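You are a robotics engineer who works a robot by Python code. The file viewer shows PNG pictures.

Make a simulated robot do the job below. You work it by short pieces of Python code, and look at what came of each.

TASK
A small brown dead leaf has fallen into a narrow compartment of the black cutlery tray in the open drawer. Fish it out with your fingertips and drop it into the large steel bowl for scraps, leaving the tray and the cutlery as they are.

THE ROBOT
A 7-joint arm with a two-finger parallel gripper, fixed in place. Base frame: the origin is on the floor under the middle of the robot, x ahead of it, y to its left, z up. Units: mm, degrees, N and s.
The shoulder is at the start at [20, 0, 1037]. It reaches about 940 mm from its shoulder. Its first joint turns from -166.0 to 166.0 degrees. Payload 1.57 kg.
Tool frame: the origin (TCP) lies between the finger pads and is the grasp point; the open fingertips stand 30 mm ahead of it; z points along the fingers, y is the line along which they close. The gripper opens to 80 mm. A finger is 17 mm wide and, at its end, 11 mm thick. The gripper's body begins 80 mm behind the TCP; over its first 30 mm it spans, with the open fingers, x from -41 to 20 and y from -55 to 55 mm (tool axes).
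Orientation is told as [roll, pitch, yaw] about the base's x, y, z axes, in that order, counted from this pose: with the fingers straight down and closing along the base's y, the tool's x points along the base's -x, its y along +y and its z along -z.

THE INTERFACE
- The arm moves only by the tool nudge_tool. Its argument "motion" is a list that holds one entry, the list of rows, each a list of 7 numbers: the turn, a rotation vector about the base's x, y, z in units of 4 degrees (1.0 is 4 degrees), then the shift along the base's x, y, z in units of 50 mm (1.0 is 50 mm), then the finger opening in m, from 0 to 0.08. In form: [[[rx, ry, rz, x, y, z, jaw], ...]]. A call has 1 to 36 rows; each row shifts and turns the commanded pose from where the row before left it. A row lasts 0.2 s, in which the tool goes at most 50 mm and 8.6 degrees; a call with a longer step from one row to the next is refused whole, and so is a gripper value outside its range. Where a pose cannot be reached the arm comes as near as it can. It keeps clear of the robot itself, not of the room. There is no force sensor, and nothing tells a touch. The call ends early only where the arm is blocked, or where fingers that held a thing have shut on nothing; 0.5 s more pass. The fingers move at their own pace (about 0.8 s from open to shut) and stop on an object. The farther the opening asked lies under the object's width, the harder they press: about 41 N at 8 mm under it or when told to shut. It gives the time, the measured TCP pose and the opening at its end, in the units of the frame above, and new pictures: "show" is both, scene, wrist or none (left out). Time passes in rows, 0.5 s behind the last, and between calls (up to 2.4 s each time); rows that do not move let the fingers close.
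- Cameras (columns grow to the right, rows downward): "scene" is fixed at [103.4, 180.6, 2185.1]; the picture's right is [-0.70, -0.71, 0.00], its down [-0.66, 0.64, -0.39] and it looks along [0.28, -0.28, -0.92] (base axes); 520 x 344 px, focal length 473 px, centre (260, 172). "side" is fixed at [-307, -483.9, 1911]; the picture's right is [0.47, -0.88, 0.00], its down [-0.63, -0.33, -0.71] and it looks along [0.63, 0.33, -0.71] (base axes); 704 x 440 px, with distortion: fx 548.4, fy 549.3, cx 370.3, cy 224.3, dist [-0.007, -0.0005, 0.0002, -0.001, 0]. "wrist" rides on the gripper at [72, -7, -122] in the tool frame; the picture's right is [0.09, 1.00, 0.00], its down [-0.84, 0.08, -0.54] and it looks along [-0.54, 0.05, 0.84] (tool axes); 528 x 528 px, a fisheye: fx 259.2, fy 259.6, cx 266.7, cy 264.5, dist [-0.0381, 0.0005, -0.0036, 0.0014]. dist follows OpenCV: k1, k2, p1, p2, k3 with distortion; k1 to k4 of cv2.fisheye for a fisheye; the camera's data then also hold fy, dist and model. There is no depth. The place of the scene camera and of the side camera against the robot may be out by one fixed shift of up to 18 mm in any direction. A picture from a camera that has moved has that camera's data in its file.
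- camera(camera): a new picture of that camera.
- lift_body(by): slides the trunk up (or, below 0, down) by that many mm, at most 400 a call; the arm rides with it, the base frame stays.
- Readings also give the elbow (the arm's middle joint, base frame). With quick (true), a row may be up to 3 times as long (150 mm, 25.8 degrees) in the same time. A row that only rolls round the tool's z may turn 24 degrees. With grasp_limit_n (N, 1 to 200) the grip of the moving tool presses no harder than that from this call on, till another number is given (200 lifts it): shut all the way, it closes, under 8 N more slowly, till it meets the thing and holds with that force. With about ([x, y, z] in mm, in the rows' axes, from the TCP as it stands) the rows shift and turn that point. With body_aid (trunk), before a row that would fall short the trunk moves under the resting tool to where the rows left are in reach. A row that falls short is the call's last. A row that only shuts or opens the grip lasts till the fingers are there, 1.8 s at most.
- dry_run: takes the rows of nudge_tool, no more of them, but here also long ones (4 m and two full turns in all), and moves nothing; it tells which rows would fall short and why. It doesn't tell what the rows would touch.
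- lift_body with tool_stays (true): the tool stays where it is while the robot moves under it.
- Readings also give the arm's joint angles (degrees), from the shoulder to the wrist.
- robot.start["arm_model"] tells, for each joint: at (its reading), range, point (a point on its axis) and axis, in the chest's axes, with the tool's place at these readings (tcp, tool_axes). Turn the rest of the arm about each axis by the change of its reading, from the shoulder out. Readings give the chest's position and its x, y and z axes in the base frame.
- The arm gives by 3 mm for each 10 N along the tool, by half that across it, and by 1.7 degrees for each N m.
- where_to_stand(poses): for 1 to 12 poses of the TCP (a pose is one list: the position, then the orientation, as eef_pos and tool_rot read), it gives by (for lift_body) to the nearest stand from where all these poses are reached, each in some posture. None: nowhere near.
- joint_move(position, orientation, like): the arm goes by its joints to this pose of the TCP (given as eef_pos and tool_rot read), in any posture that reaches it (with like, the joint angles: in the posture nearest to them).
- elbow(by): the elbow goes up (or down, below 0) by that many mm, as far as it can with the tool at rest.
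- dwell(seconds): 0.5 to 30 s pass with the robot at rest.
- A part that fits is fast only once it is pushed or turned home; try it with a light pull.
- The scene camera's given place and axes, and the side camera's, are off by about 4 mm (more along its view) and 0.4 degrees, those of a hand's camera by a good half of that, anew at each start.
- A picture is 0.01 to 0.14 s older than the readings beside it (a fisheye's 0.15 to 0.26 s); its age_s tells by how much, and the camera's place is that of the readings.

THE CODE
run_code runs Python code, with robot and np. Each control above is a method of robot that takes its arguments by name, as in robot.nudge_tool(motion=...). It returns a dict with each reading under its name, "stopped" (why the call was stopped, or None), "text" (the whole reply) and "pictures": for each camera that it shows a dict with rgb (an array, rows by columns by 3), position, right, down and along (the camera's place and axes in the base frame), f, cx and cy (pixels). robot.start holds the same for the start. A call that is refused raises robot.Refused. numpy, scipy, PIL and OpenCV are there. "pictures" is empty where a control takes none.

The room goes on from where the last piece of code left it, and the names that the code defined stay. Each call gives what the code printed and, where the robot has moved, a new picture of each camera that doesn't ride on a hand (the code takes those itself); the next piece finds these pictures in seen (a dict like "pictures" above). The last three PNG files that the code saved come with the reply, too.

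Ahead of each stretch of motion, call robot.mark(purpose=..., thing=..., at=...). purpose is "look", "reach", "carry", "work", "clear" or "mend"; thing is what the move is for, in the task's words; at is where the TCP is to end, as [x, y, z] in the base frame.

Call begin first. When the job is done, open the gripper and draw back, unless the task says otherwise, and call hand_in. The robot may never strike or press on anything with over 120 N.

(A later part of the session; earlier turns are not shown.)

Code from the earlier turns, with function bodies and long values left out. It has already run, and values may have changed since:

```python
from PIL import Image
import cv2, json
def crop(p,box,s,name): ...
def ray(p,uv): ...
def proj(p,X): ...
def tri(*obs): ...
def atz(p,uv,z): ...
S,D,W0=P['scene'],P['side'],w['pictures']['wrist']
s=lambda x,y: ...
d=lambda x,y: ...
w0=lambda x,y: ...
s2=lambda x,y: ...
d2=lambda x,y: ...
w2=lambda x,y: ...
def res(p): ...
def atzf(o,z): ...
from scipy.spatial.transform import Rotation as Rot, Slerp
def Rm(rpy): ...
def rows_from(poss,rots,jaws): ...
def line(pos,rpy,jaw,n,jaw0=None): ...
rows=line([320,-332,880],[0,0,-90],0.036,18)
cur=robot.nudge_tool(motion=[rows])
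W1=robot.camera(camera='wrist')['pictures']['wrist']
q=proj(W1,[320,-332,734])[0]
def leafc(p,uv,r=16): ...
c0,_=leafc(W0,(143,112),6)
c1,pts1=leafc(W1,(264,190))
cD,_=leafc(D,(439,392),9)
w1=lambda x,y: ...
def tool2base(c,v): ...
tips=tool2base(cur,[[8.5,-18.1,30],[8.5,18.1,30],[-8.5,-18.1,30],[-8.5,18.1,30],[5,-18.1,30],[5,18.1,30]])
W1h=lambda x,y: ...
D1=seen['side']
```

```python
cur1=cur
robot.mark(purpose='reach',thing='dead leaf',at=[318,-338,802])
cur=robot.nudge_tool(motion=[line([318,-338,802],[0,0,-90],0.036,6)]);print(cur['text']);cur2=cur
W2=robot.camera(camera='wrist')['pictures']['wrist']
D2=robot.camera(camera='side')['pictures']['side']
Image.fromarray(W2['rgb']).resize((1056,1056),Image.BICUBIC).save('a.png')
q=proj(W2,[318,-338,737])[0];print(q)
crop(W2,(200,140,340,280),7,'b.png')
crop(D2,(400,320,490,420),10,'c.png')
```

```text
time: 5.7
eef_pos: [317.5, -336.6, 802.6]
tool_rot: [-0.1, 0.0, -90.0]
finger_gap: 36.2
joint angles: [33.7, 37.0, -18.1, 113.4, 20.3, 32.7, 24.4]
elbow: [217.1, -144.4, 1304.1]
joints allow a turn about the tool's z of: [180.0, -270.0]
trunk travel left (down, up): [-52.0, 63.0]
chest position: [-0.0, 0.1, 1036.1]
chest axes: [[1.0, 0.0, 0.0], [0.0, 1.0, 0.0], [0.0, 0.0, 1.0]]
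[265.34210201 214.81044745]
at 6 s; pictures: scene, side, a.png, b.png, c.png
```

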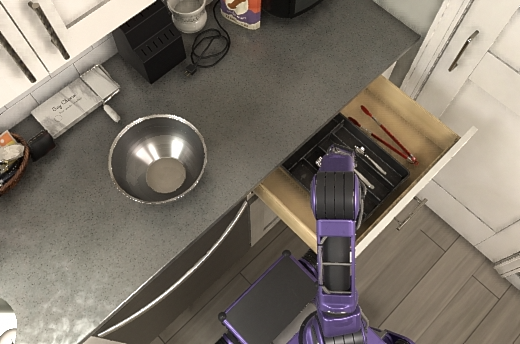

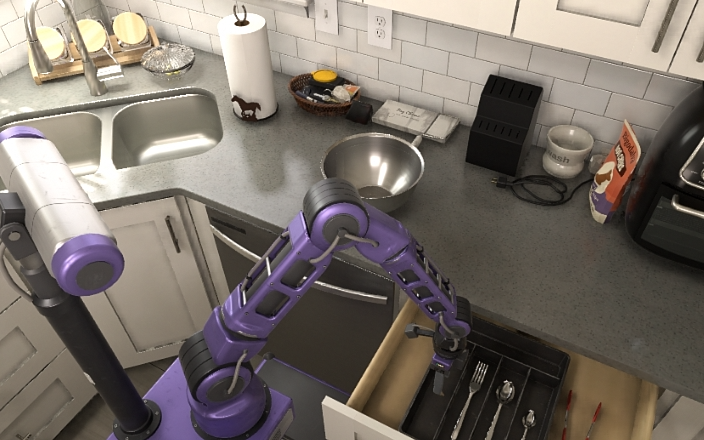

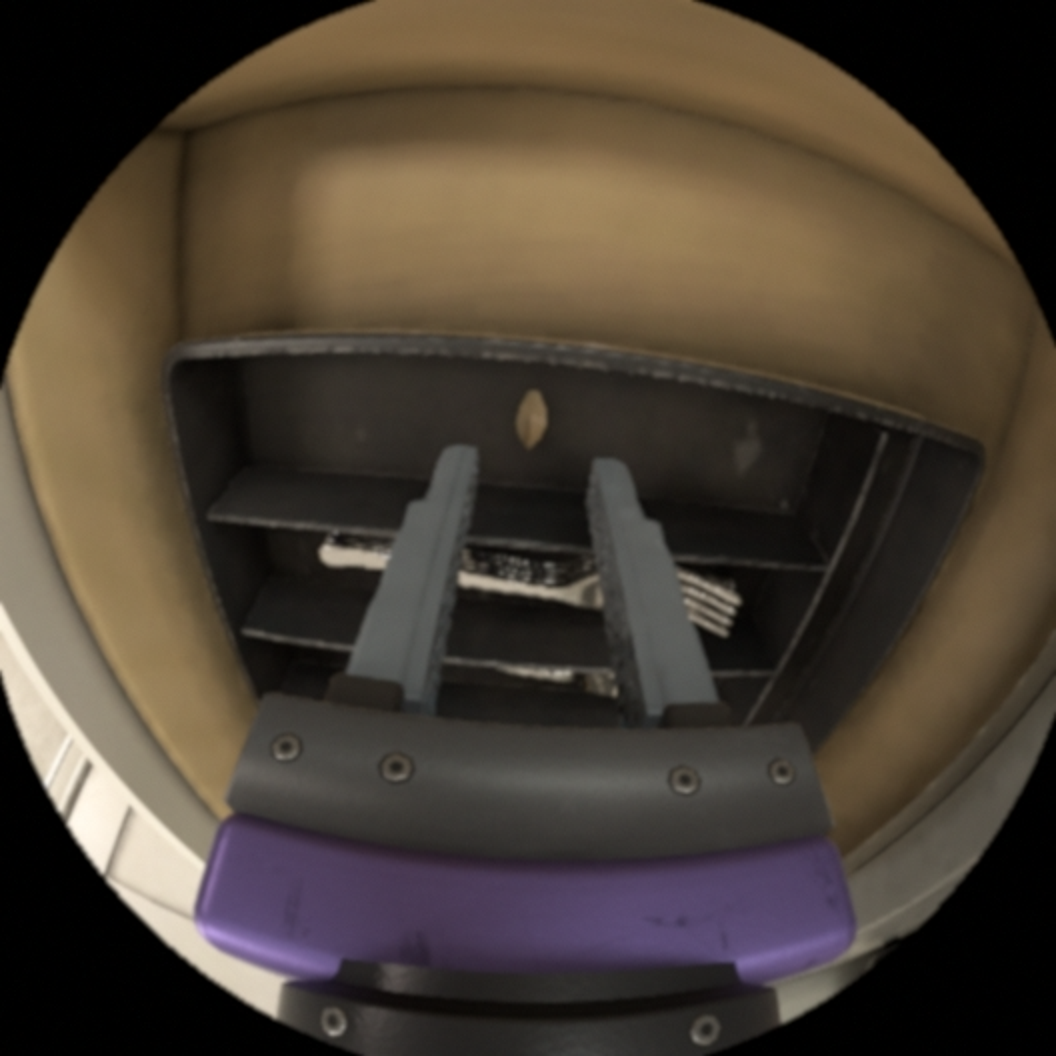

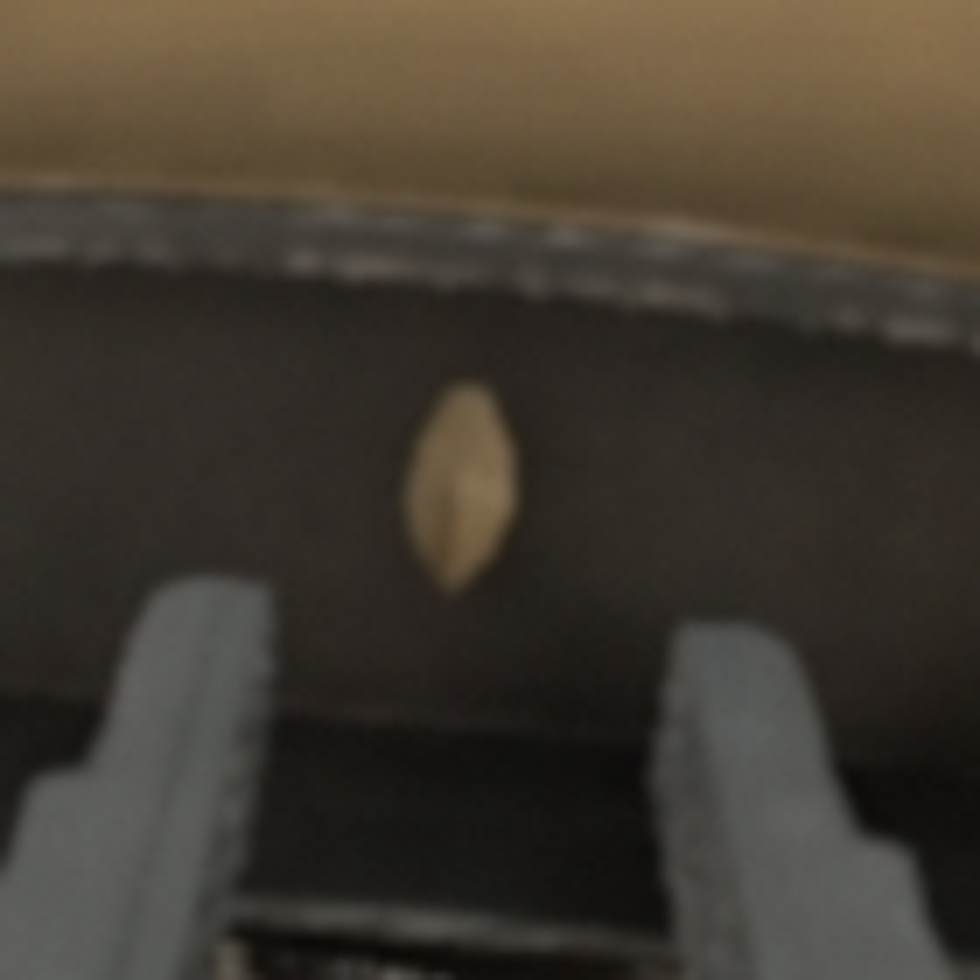

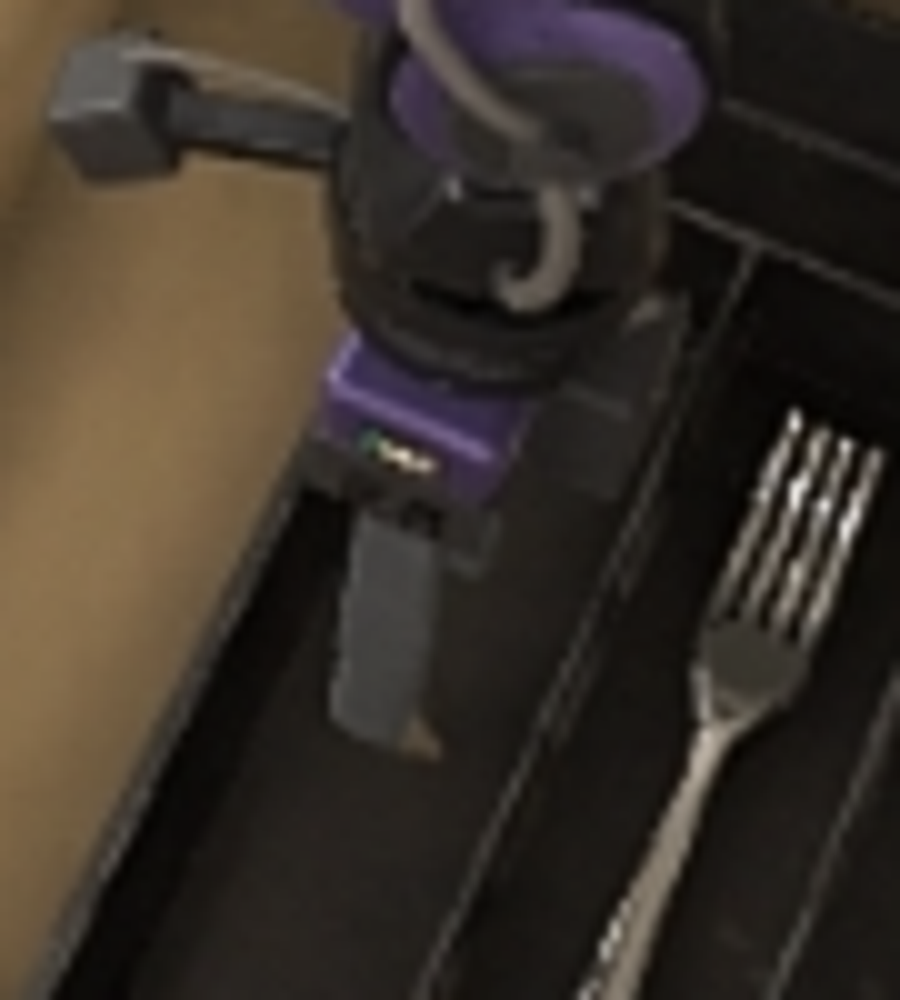

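```python
c2,pts2=leafc(W2,(266,209),22)
print(c2,tri((W1,c1),(W2,c2)),tri((W0,c0),(W2,c2)),tri((D,cD),(W2,c2)))
W2h=lambda x,y:(W2,(x/2-.5,y/2-.5))
for n,a,b in [('stain',(696,403),(746,453)),('speck',(731,451),(785,503)),('speckL',(396,393),(360,432)),('div1',(763,494),(829,568)),('div1n',(274,452),(209,517)),('div2n',(290,553),(243,631)),('div0',(801,385),(886,434)),('drawer corner',(256,153),(186,132))]:
    print(n,tri(W1h(*a),W2h(*b)))
def ortho(p,z,x0=190,x1=470,y0=-385,y1=-295,k=4):
    xs=np.arange(x0,x1,1/k);ys=np.arange(y1,y0,-1/k);X,Y=np.meshgrid(xs,ys)
    uv=proj(p,np.stack([X.ravel(),Y.ravel(),np.full(X.size,z)],1)).reshape(*X.shape,2).astype(np.float32)
    return cv2.remap(p['rgb'].astype(np.float32),uv[...,0],uv[...,1],cv2.INTER_CUBIC)
W2a=dict(W2);W2a['rgb']=np.mean([robot.camera(camera='wrist')['pictures']['wrist']['rgb'] for i in range(4)],0)
ims=[ortho(W1,722)*3,ortho(W2a,722)*2.5,ortho(D,735)*2.5,ortho(S,735)*2]
Image.fromarray(np.clip(np.vstack(ims),0,255).astype(np.uint8)).save('a.png')
```

```text
[265.61615635 208.74068839] (array([ 319.3, -357.1,  672.3]), [0.5, 0.5]) (array([ 318.5, -346.5,  700. ]), [0.4, 0.4]) (array([ 318. , -332.2,  740.1]), [0.5, 0.5])
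stain (array([ 419. , -346. ,  715.9]), [0.6, 0.6])
speck (array([ 454.6, -375.8,  707.1]), [2.3, 2.3])
speckL (array([ 232.4, -366.1,  685.4]), [1.4, 1.4])
div1 (array([ 456.9, -378.6,  760.3]), [1.9, 1.9])
div1n (array([ 173.8, -380.8,  752.6]), [0.8, 0.8])
div2n (array([ 172. , -453.6,  751.1]), [0.4, 0.4])
div0 (array([ 461.1, -311.3,  759.4]), [1.9, 1.9])
drawer corner (array([ 152.9, -201.6,  724.2]), [1.7, 1.7])
at 6 s; pictures: a.png
```

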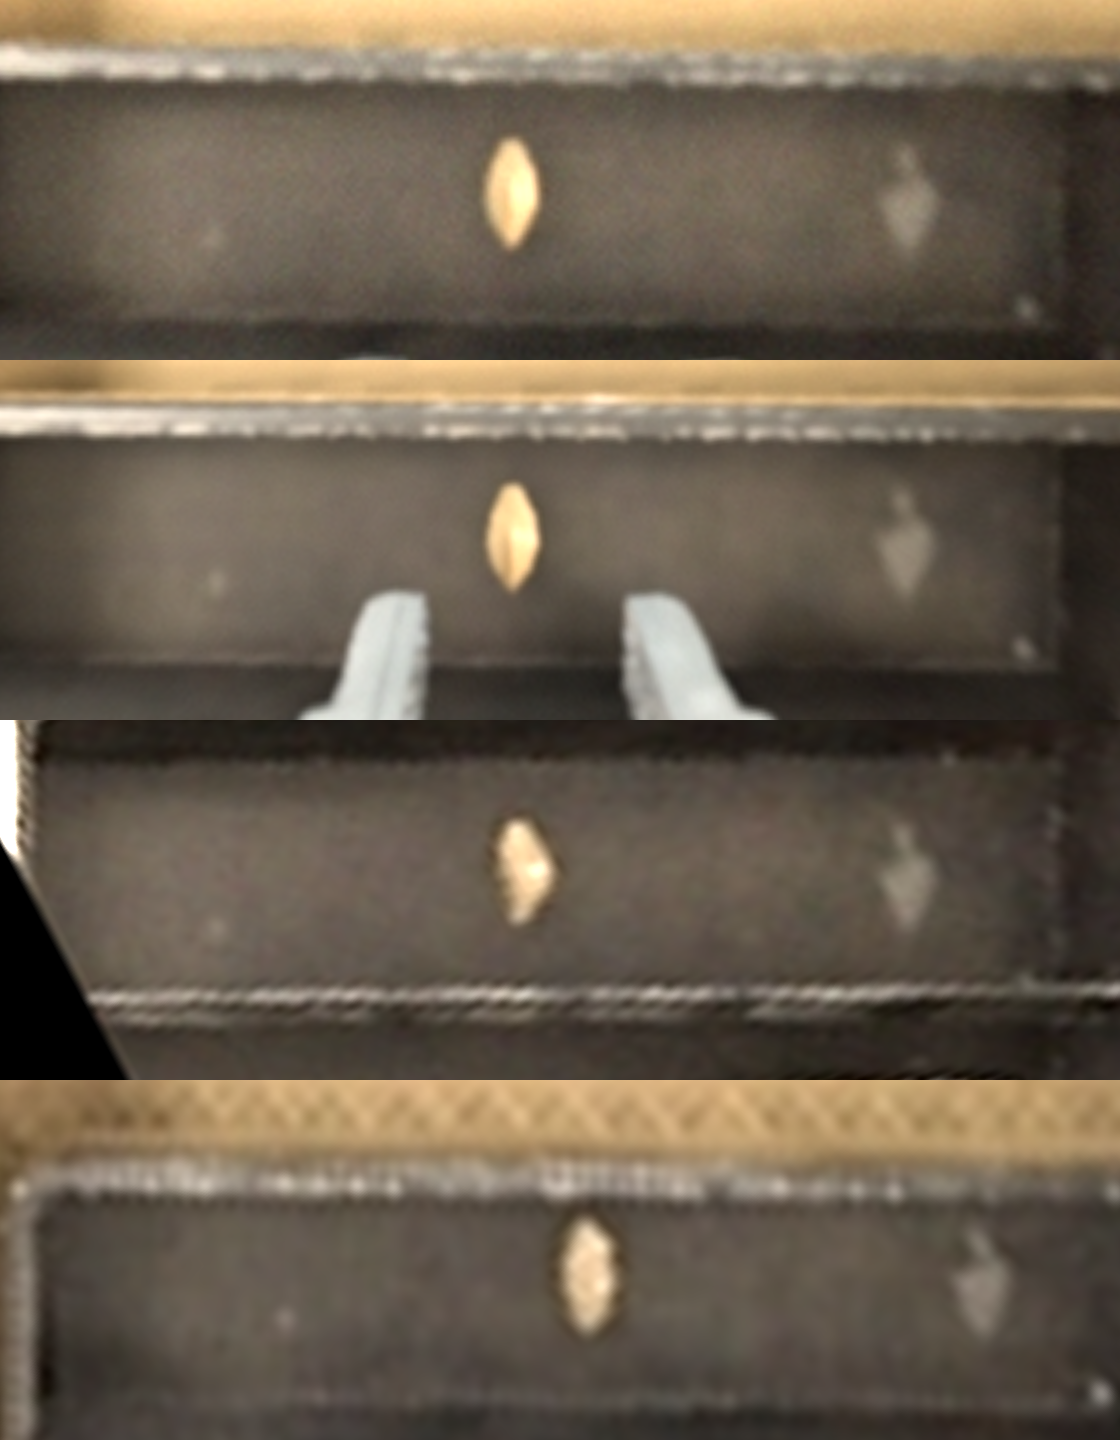

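```python
def toolcam(p,c):
    R=Rm(c['tool_rot']).as_matrix()@np.diag([-1,1,-1.]);q=dict(p)
    q['position']=R.T@(p['position']-np.array(c['eef_pos']))
    for k in('right','down','along'):q[k]=R.T@p[k]
    return q
def toolortho(p,c,z=30,k=8):
    q=toolcam(p,c);ys=np.arange(-65,65,1/k);xs=np.arange(25,-25,-1/k);Y,X=np.meshgrid(ys,xs)
    uv=proj(q,np.stack([X.ravel(),Y.ravel(),np.full(X.size,z)],1)).reshape(*X.shape,2).astype(np.float32)
    return cv2.remap(p['rgb'].astype(np.float32),uv[...,0],uv[...,1],cv2.INTER_CUBIC)
print(toolcam(W0,robot.start)['position'],toolcam(W2,cur2)['position'])
A=toolortho(W0,robot.start);B=toolortho(W2a,cur2)
Image.fromarray(np.clip(np.vstack([(A-40)*2.5,B*2]),0,255).astype(np.uint8)).save('a.png')
for I in(A,B):
    g=I[168:184,:,0].mean(0);dg=np.abs(np.gradient(cv2.GaussianBlur(g[None],(0,0),2)[0]))
    from scipy.signal import find_peaks
    pk,_=find_peaks(dg,height=dg.max()*.4);print(pk/8-65)
```

```text
[  72.6          -7.31204658 -121.48742311] [  73.6          -5.6132709  -122.19038911]
[-40.625  40.5    51.75 ]
[-28.625 -17.375  20.125  31.875]
at 6 s; pictures: a.png
```

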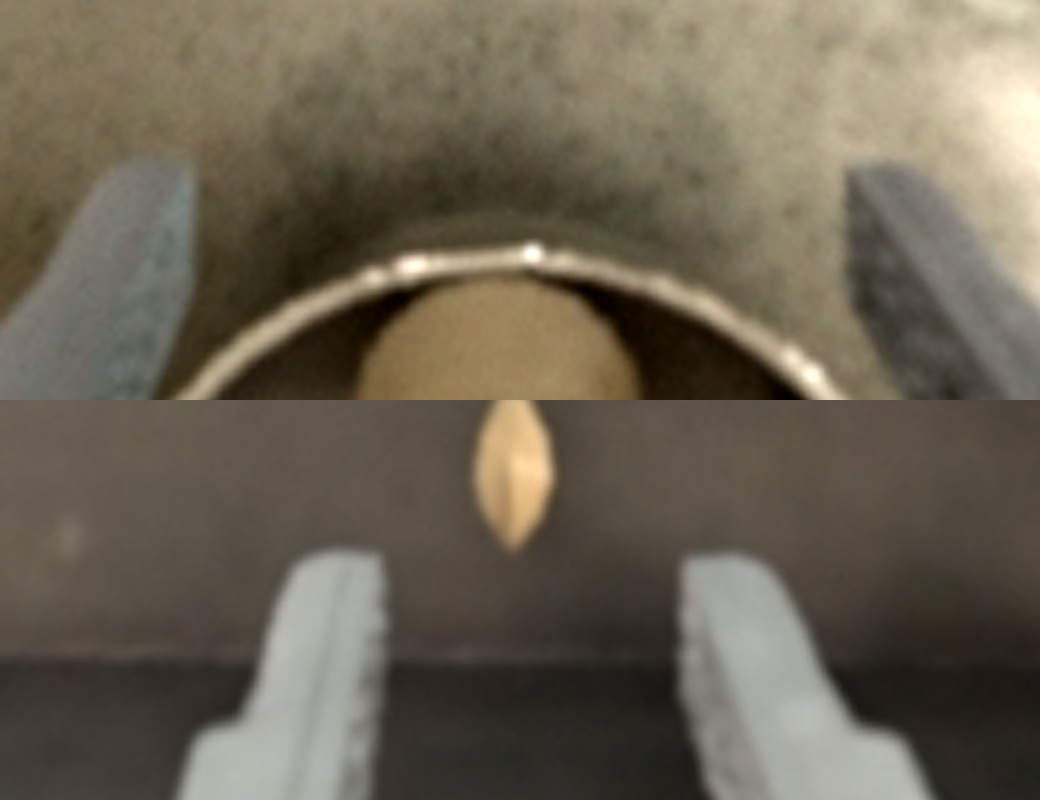

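```python
tgt=np.array(cur['eef_pos'])+[-0.5,-5.5,-54]
robot.mark(purpose='reach',thing='dead leaf',at=tgt.tolist())
cur=robot.nudge_tool(motion=[line(tgt,cur['tool_rot'],0.028,7,0.028)]);print(cur['text']);cur3=cur
def wavg(n=4):
    ps=[robot.camera(camera='wrist')['pictures']['wrist'] for i in range(n)];p=dict(ps[-1]);p['rgb']=np.mean([a['rgb'] for a in ps],0).round().astype(np.uint8);return p
W3=wavg();print(W3['position'],W2['position'],W1['position'])
crop(W3,(200,170,340,310),7,'b.png')
ims=[ortho(W1,717)*3,ortho(W2a,717)*2.5,ortho(W3,717)*2.5]
Image.fromarray(np.clip(np.vstack(ims),0,255).astype(np.uint8)).save('a.png')
```

```text
time: 7.4
eef_pos: [314.6, -340.3, 756.0]
tool_rot: [-0.1, 0.1, -90.0]
finger_gap: 28.3
joint angles: [36.7, 43.3, -15.1, 112.1, 22.7, 27.6, 21.9]
elbow: [233.2, -170.6, 1276.5]
joints allow a turn about the tool's z of: [180.0, -270.0]
trunk travel left (down, up): [-52.0, 63.0]
chest position: [-1.2, 0.7, 1037.0]
chest axes: [[1.0, 0.0, 0.0009], [0.0, 1.0, -0.001], [-0.0009, 0.001, 1.0]]
[ 309.4 -268.8  878.1] [ 312.1 -263.   924.8] [ 314.1 -261.5 1001.5]
at 7 s; pictures: scene, side, b.png, a.png
```

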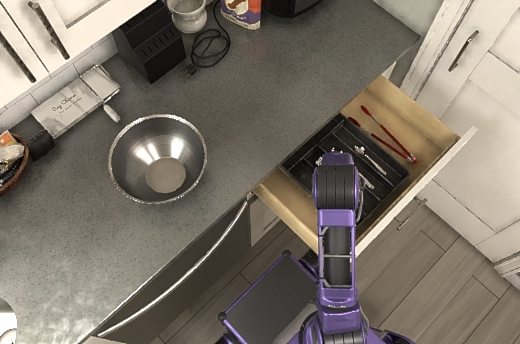

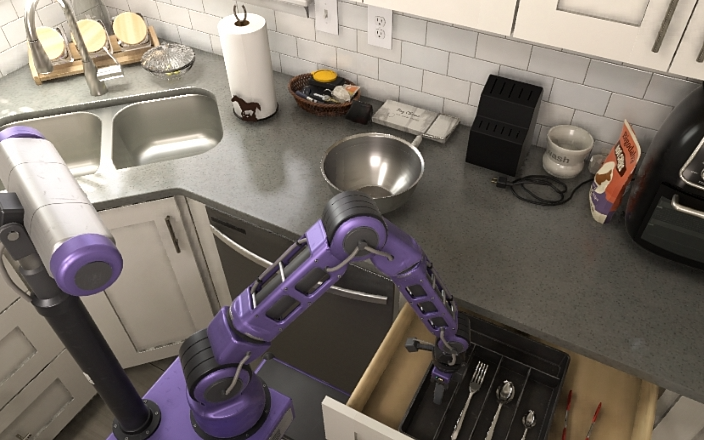

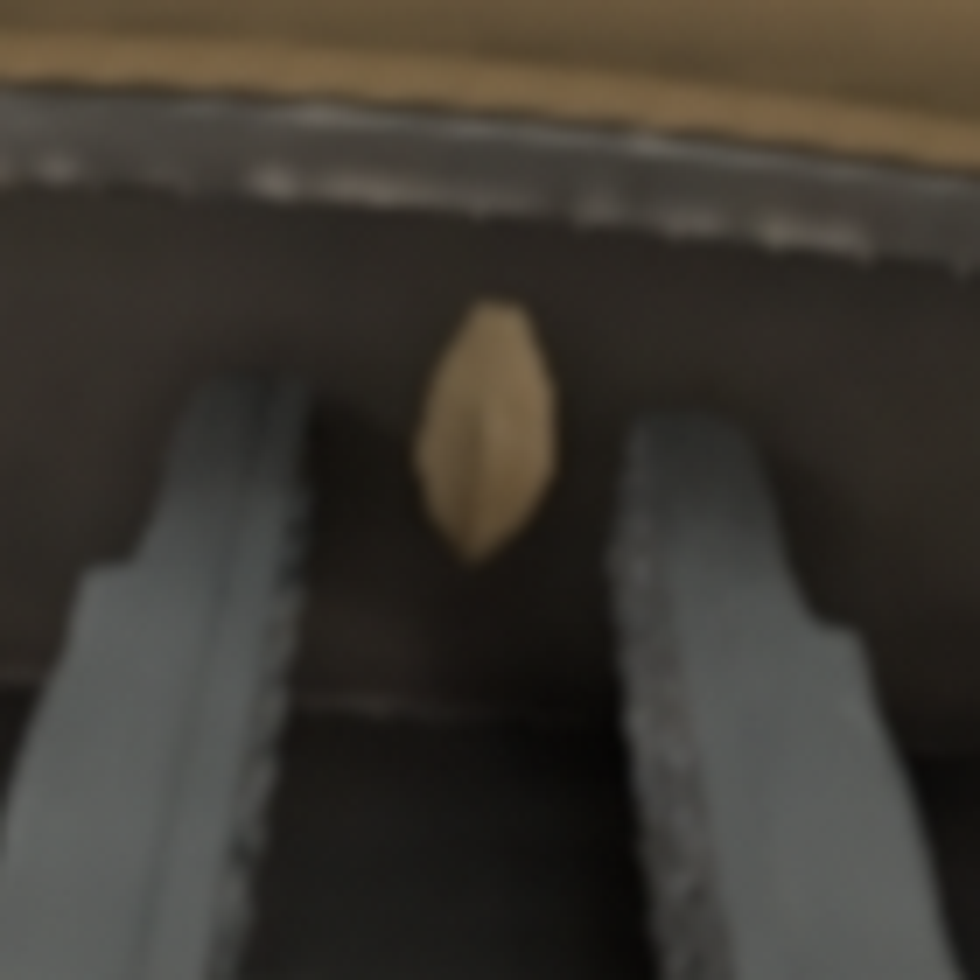

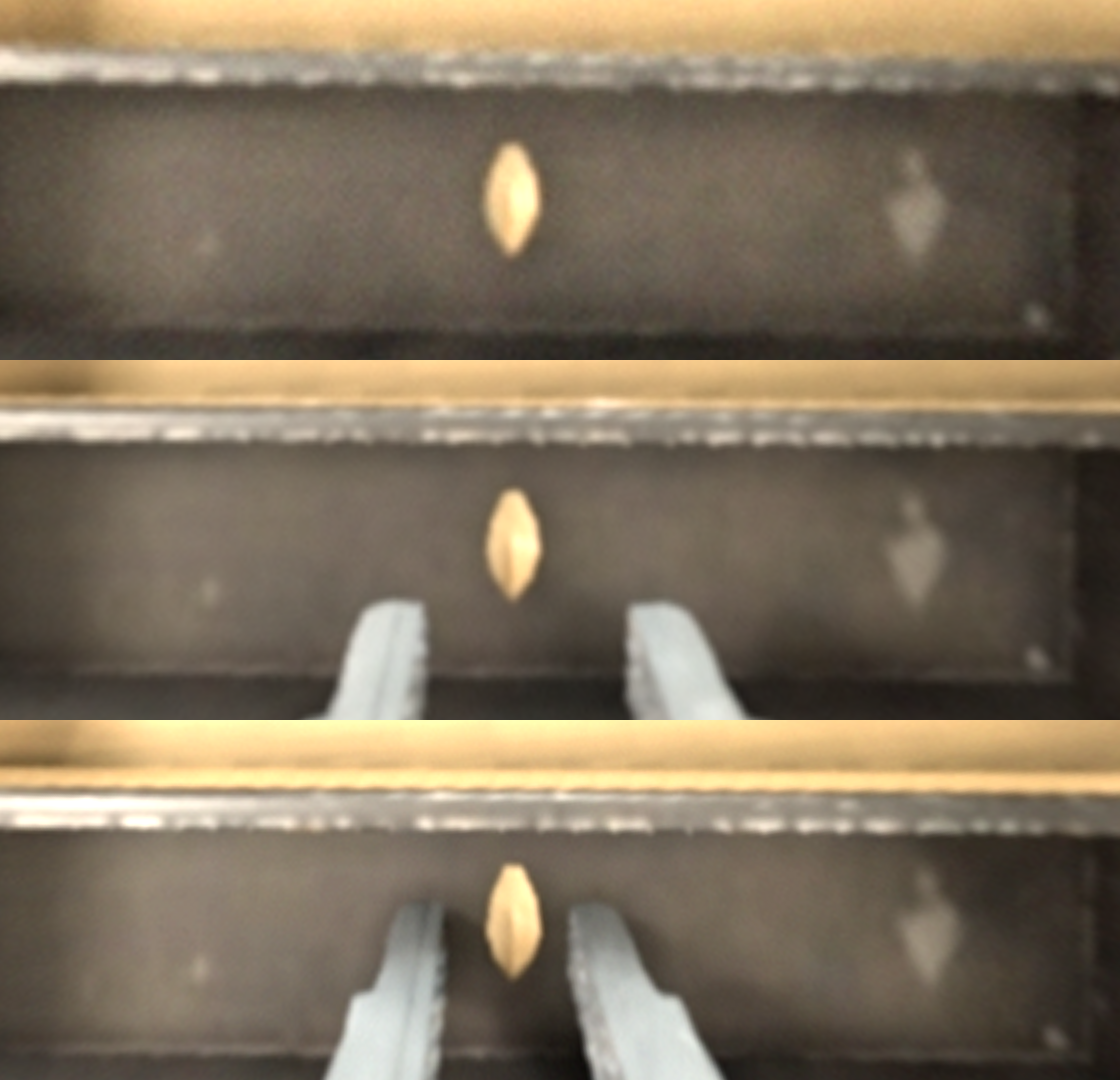

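```python
print(cur['stopped'])
print(robot.dry_run(motion=[[[0,0,0,0,0,-20,0.028]]]))
print(robot.camera(camera='side')['text'])
```

```text
None
{'stopped': None, 'text': 'would fall short: row 1 (row 1: joint 2 at its end (1 is at the shoulder); short by 547.0 mm and 0.0 degrees; no clear posture reaches the last pose from here; with body_aid the robot looks for a place from which the rows are in reach)', 'would fall short': 'row 1 (row 1: joint 2 at its end (1 is at the shoulder); short by 547.0 mm and 0.0 degrees; no clear posture reaches the last pose from here; with body_aid the robot looks for a place from which the rows are in reach)', 'pictures': {}}
taken
at 7 s; pictures: scene, side
```

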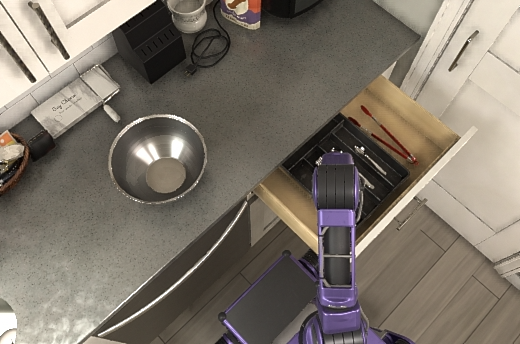

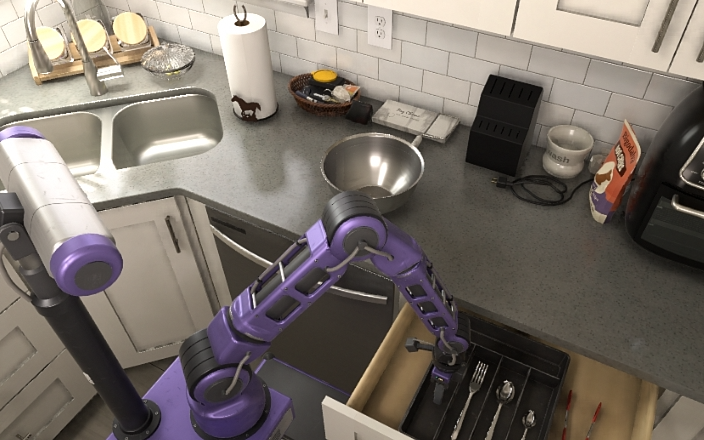

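```python
robot.mark(purpose='reach',thing='dead leaf',at=[317,-341,756])
cur=robot.nudge_tool(motion=[[[0,0,0,0,0,0.06,0.028],[0,0,0,0,0,0.06,0.022]]]);print(cur['text']);cur4=cur
W4=wavg();print(W4['position'])
crop(W4,(200,170,340,310),7,'b.png')
ims=[ortho(W2a,725)*2.5,ortho(W3,725)*2.5,ortho(W4,725)*2.5]
Image.fromarray(np.clip(np.vstack(ims),0,255).astype(np.uint8)).save('a.png')
```

```text
time: 8.1
eef_pos: [316.1, -341.8, 756.5]
tool_rot: [-0.1, 0.1, -90.0]
finger_gap: 22.1
joint angles: [36.7, 43.1, -15.1, 112.2, 22.7, 27.7, 21.9]
elbow: [233.2, -170.6, 1276.5]
joints allow a turn about the tool's z of: [180.0, -270.0]
trunk travel left (down, up): [-52.0, 63.0]
chest position: [0.2, -0.4, 1035.8]
chest axes: [[1.0, 0.0, 0.0], [0.0, 1.0, -0.0001], [0.0, 0.0001, 1.0]]
[ 310.1 -269.   878.6]
at 8 s; pictures: scene, side, b.png, a.png
```

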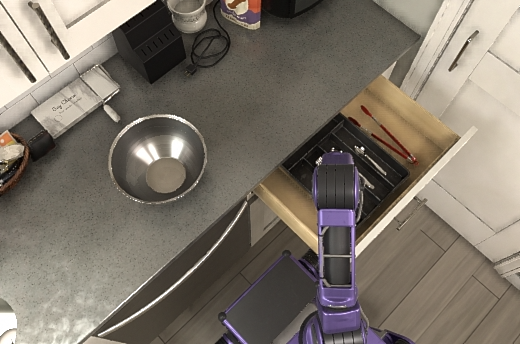

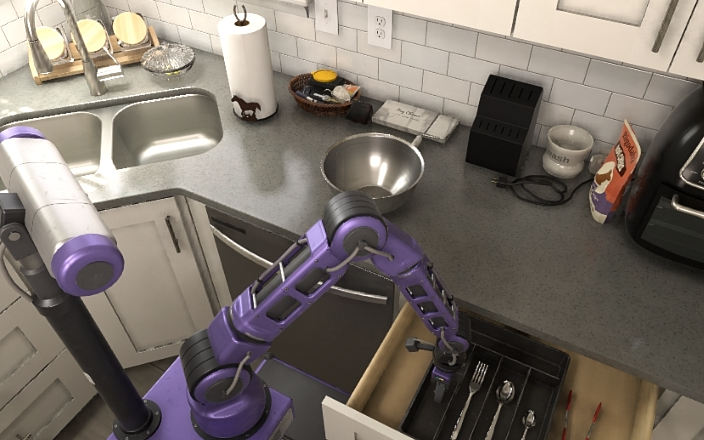

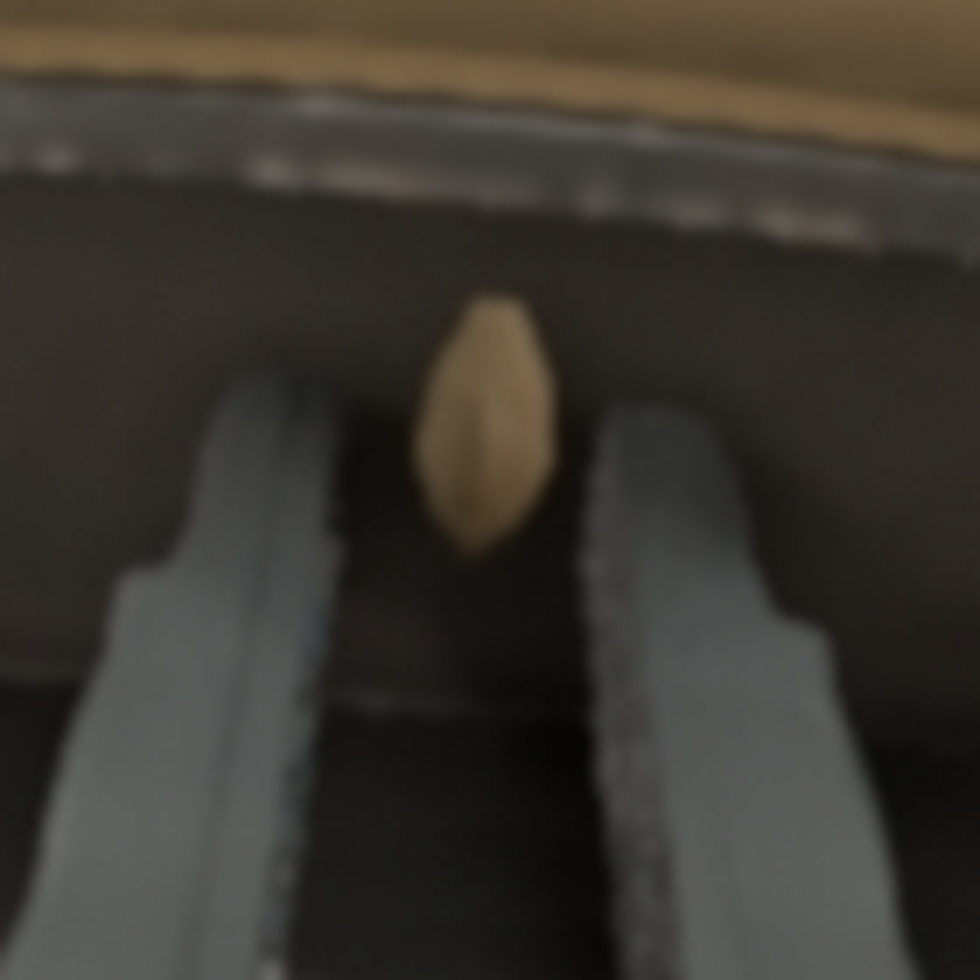

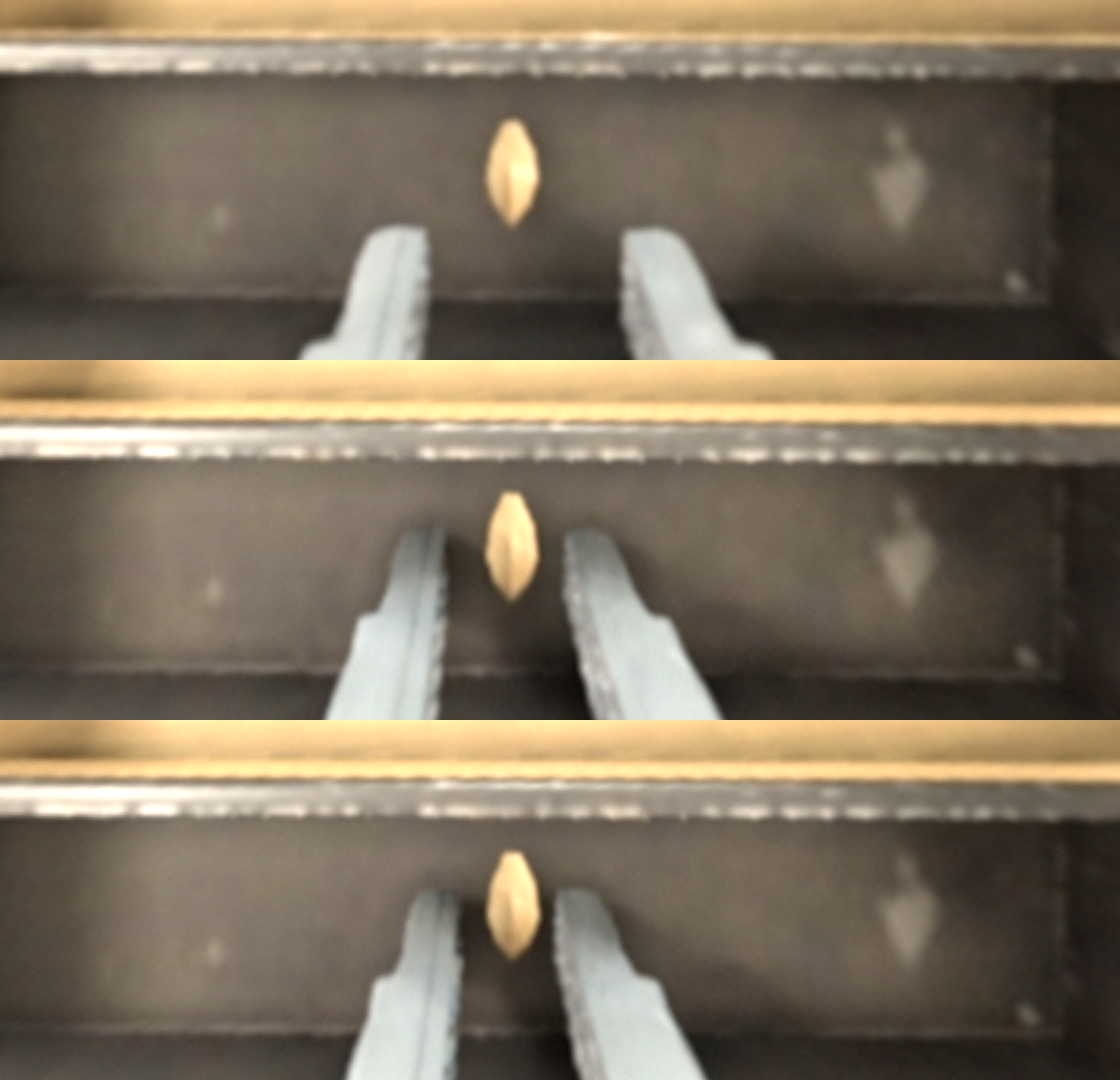

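```python
robot.mark(purpose='reach',thing='dead leaf',at=[317,-341,756])
cur=robot.nudge_tool(motion=[[[0,0,0,0,0,0,0.0]]],grasp_limit_n=8);print(cur['text'])
W5=wavg();print(W5['position'])
crop(W5,(200,170,340,310),7,'b.png')
```

```text
time: 9.2
eef_pos: [315.6, -342.3, 756.5]
tool_rot: [-0.1, 0.0, -90.1]
finger_gap: 9.0
joint angles: [36.7, 43.1, -15.1, 112.2, 22.7, 27.6, 21.9]
elbow: [233.2, -170.6, 1276.5]
joints allow a turn about the tool's z of: [180.0, -270.0]
trunk travel left (down, up): [-52.0, 63.0]
chest position: [0.1, -0.3, 1036.1]
chest axes: [[1.0, 0.0, 0.0001], [0.0, 1.0, -0.0001], [-0.0001, 0.0001, 1.0]]
[ 309.6 -269.3  878.4]
at 9 s; pictures: scene, side, b.png
```

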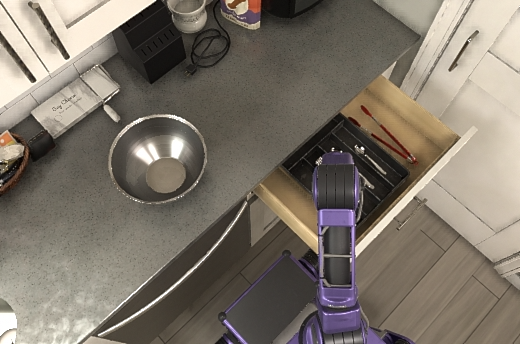

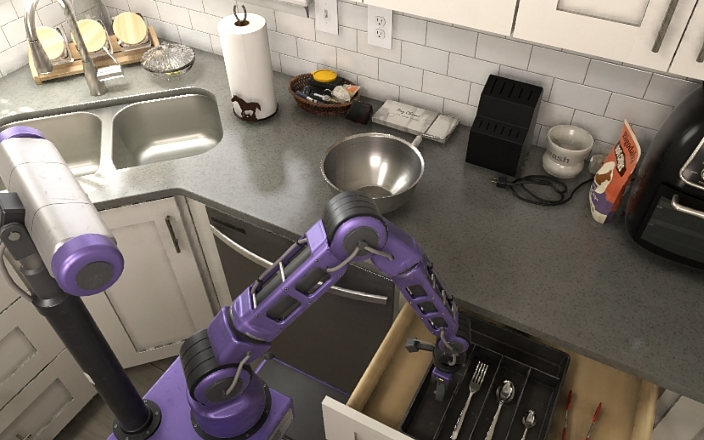

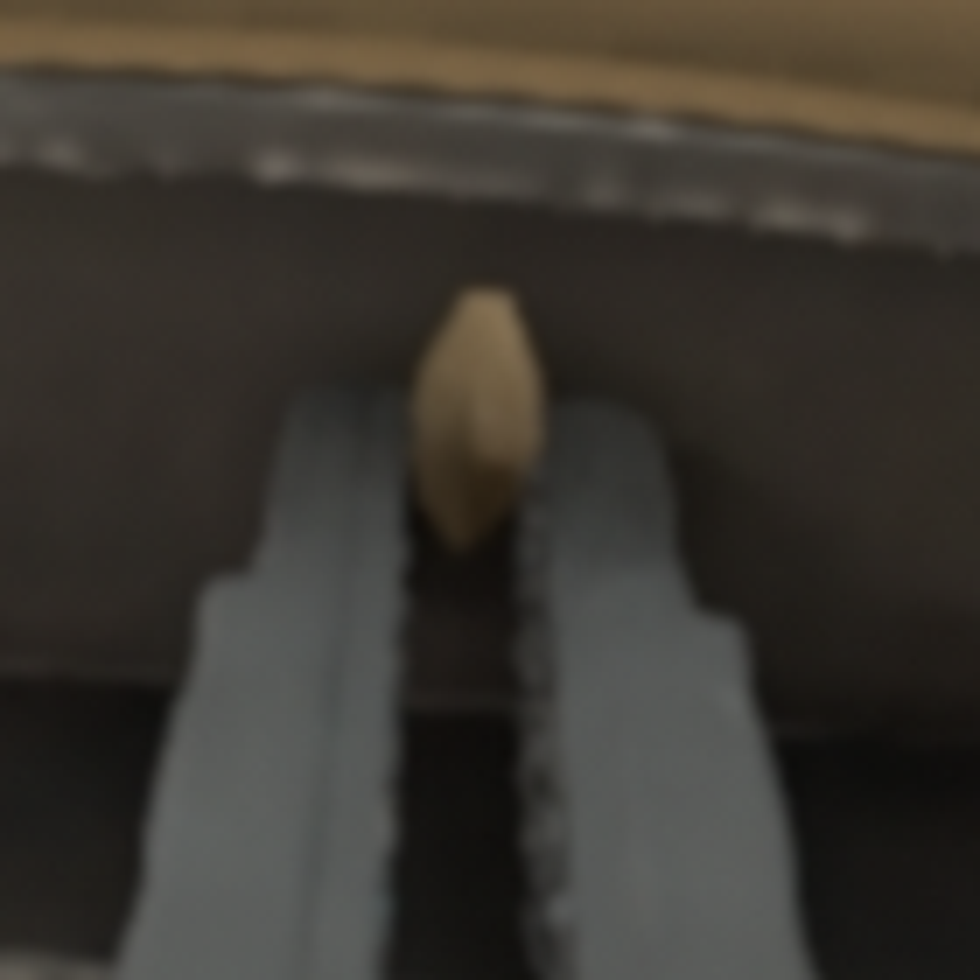

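```python
tgt=np.array(cur['eef_pos'])+[0,0,95]
robot.mark(purpose='carry',thing='dead leaf',at=tgt.tolist())
cur=robot.nudge_tool(motion=[line(tgt,cur['tool_rot'],0.0,7)]);print(cur['text'])
W6=wavg()
crop(W6,(200,170,340,310),7,'b.png')
```

```text
time: 11.1
eef_pos: [316.0, -341.8, 850.7]
tool_rot: [-0.1, 0.0, -90.1]
finger_gap: 8.9
joint angles: [31.8, 31.4, -21.1, 112.7, 17.4, 38.9, 26.3]
elbow: [196.4, -124.1, 1325.9]
joints allow a turn about the tool's z of: [180.0, -260.0]
trunk travel left (down, up): [-52.0, 63.0]
chest position: [0.2, -0.4, 1036.1]
chest axes: [[1.0, 0.0, 0.0], [0.0, 1.0, 0.0], [0.0, 0.0, 1.0]]
at 11 s; pictures: scene, side, b.png
```

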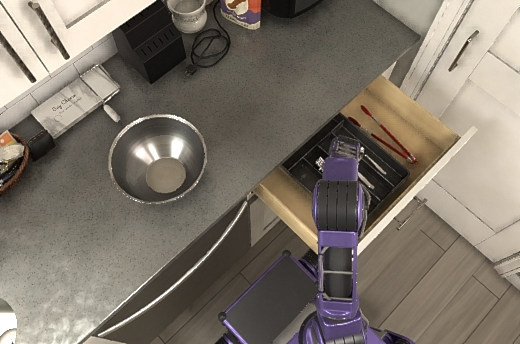

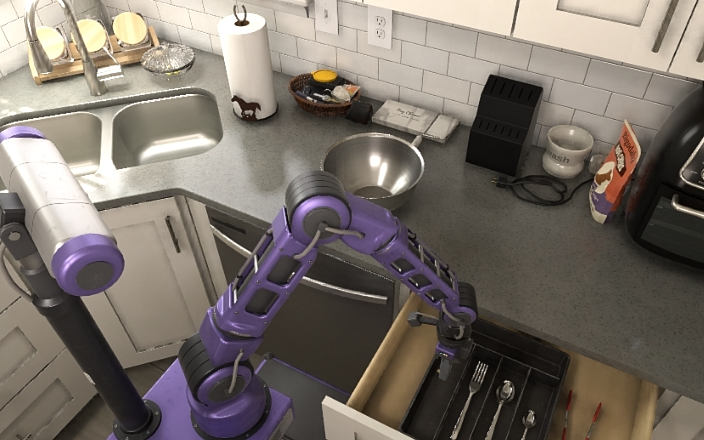

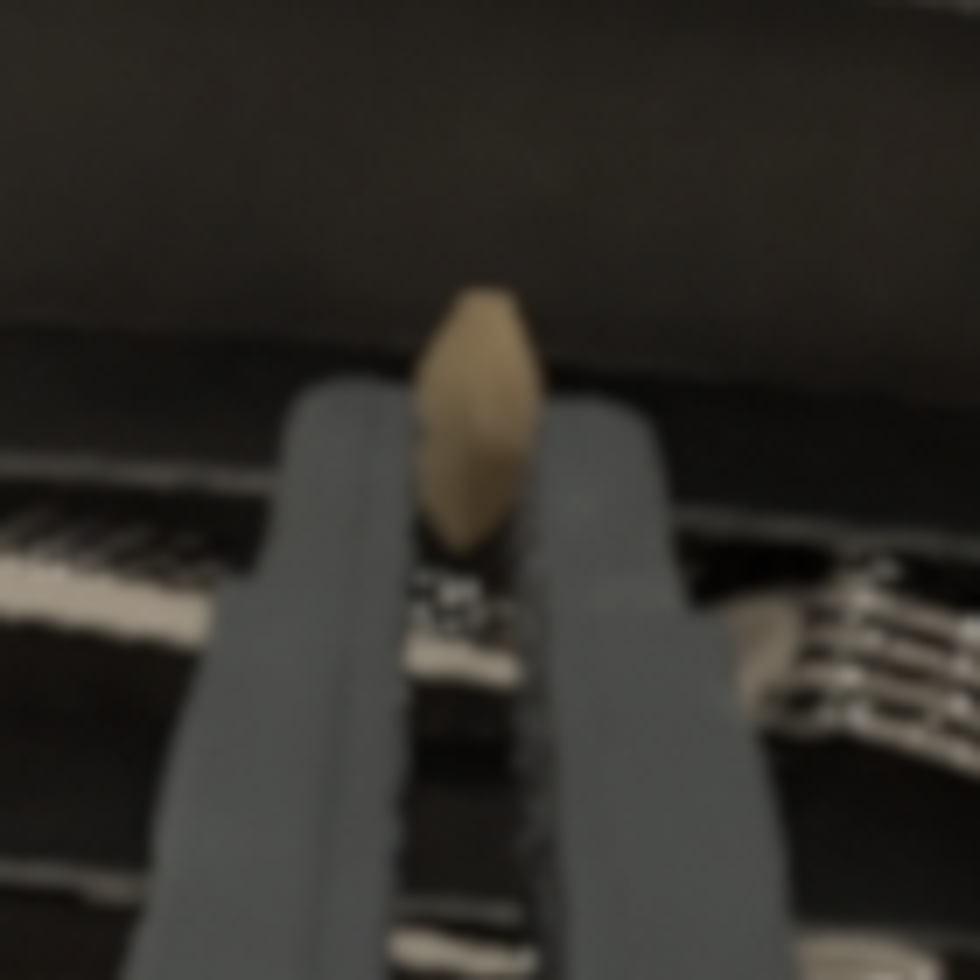

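```python
from scipy.interpolate import CubicSpline
wp=np.array([cur['eef_pos'],[335,-325,960],[420,-230,1085],[530,-90,1135],[610,-12,1100],[638,10,1015]],float)
u=np.r_[0,np.cumsum(np.linalg.norm(np.diff(wp,axis=0),axis=1))];cs=CubicSpline(u/u[-1],wp,bc_type='natural')
n=24;t=np.linspace(0,1,n+1);e=0.3*t+0.7*(3*t*t-2*t**3)
Rend=Rot.from_euler('y',-20,degrees=True)*Rot.from_euler('z',-45,degrees=True)
sl=Slerp([0,1],Rot.concatenate([Rm(cur['tool_rot']),Rend]))
ps=cs(e);rows=rows_from(ps,[sl(min(1,a/0.85)) for a in e],[0]*(n+1))
print(np.c_[ps,np.linalg.norm(ps[:,:2]-[647,11],axis=1)].round())
print(max(np.linalg.norm(r[3:6]) for r in rows))
print(robot.dry_run(motion=[rows])['text'])
```

```text
[[ 316. -342.  851.  484.]
 [ 317. -341.  862.  482.]
 [ 319. -340.  878.  480.]
 [ 321. -337.  897.  477.]
 [ 325. -334.  920.  472.]
 [ 331. -329.  946.  464.]
 [ 339. -321.  972.  452.]
 [ 352. -308.  999.  435.]
 [ 367. -291. 1025.  412.]
 [ 386. -271. 1049.  384.]
 [ 406. -247. 1072.  353.]
 [ 427. -221. 1092.  319.]
 [ 448. -193. 1108.  285.]
 [ 470. -164. 1121.  249.]
 [ 492. -134. 1130.  212.]
 [ 516. -105. 1135.  175.]
 [ 542.  -77. 1134.  137.]
 [ 568.  -51. 1129.  101.]
 [ 590.  -30. 1119.   70.]
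 [ 608.  -14. 1103.   46.]
 [ 620.   -4. 1083.   31.]
 [ 627.    2. 1062.   22.]
 [ 632.    6. 1042.   16.]
 [ 636.    8. 1026.   12.]
 [ 638.   10. 1015.    9.]]
0.7811449620533325
every row is in reach
at 11 s; pictures: scene, side
```

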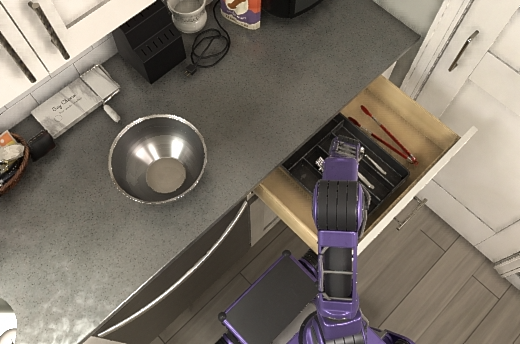

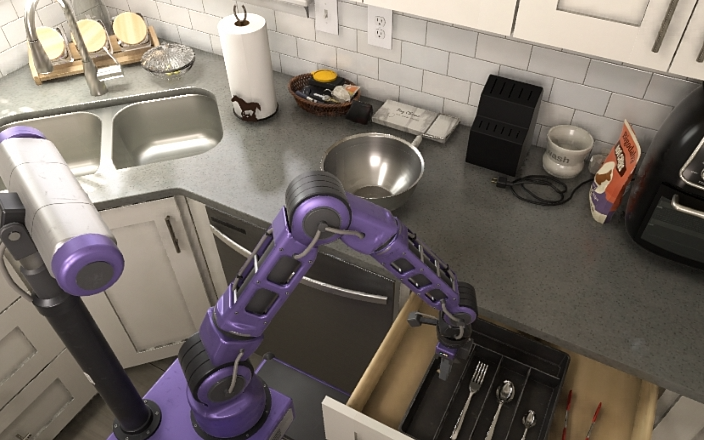

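```python
robot.mark(purpose='carry',thing='dead leaf',at=[638,10,1015])
cur=robot.nudge_tool(motion=[rows]);print(cur['text'])
W7=wavg()
Image.fromarray(W7['rgb']).resize((1056,1056),Image.BICUBIC).save('a.png')
```

```text
time: 16.3
eef_pos: [637.7, 10.9, 1013.6]
tool_rot: [14.6, -14.2, -46.6]
finger_gap: 8.9
joint angles: [-3.3, 28.8, -3.2, 85.3, 1.7, 45.6, 44.6]
elbow: [224.4, 8.2, 1333.2]
joints allow a turn about the tool's z of: [160.0, -250.0]
trunk travel left (down, up): [-52.0, 63.0]
chest position: [0.1, -0.4, 1036.1]
chest axes: [[1.0, 0.0, 0.0001], [0.0, 1.0, 0.0], [-0.0001, 0.0, 1.0]]
at 16 s; pictures: scene, side, a.png
```

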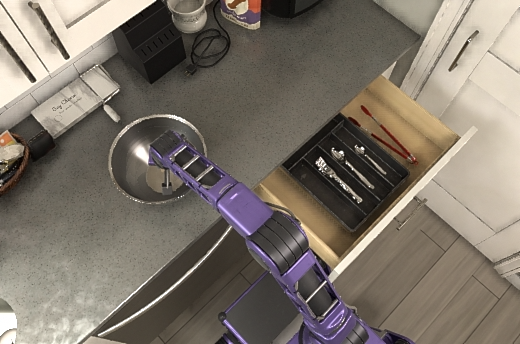

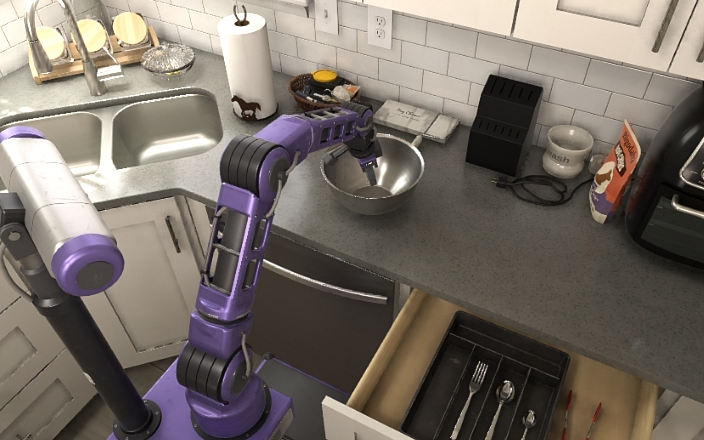

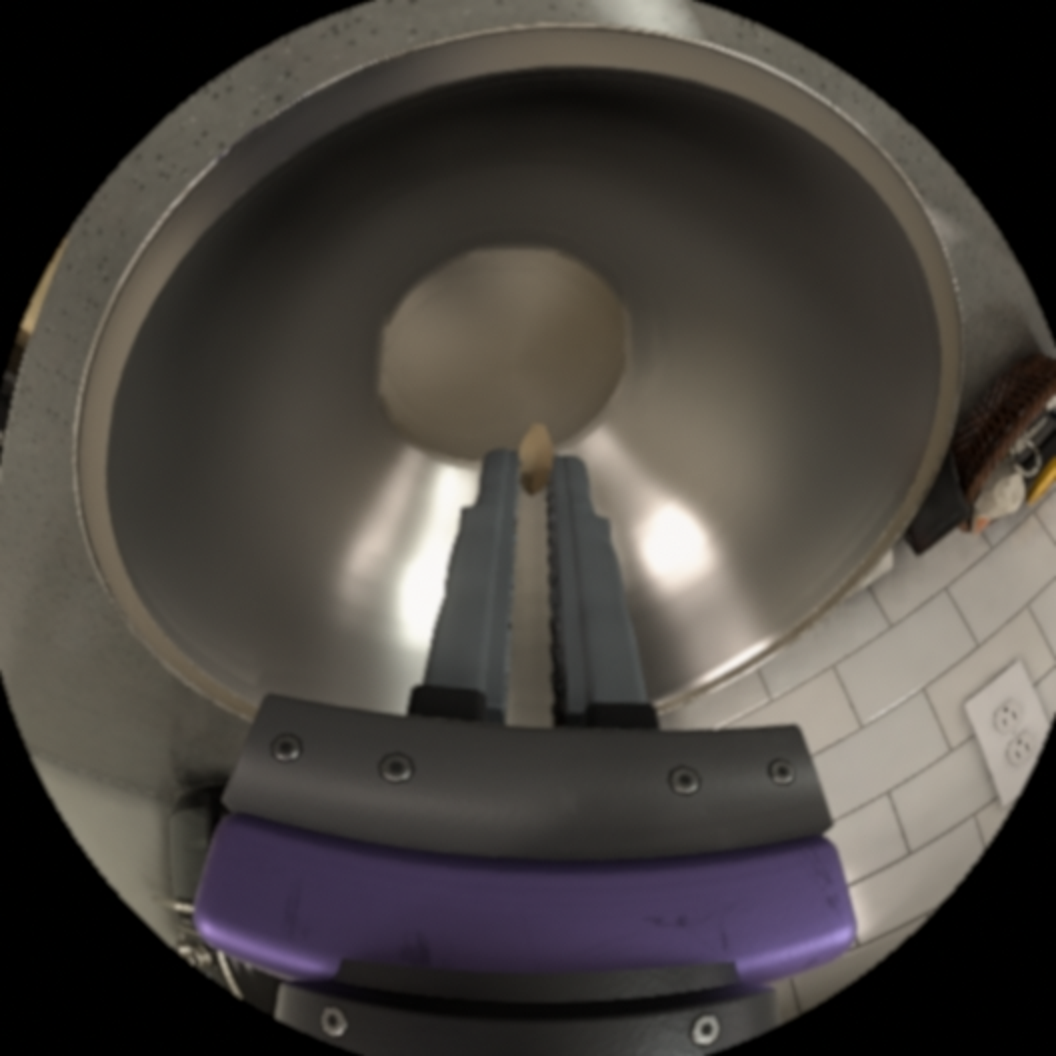

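```python
robot.mark(purpose='clear',thing='dead leaf',at=[638,10,1015])
cur=robot.nudge_tool(motion=[[[0,0,0,0,0,0,0.045]]]);print(cur['text'])
W8=wavg()
Image.fromarray(W8['rgb']).resize((1056,1056),Image.BICUBIC).save('a.png')
rows=line([545,10,1180],cur['tool_rot'],0.08,9,0.045)
print(robot.dry_run(motion=[rows])['text'])
```

```text
time: 17.0
eef_pos: [637.7, 10.8, 1013.5]
tool_rot: [14.6, -14.2, -46.6]
finger_gap: 45.2
joint angles: [-3.3, 28.8, -3.2, 85.3, 1.8, 45.6, 44.5]
elbow: [224.4, 8.2, 1333.2]
joints allow a turn about the tool's z of: [160.0, -250.0]
trunk travel left (down, up): [-52.0, 63.0]
chest position: [0.2, -0.4, 1036.1]
chest axes: [[1.0, 0.0, 0.0], [0.0, 1.0, 0.0], [0.0, 0.0, 1.0]]
every row is in reach
at 17 s; pictures: scene, side, a.png
```

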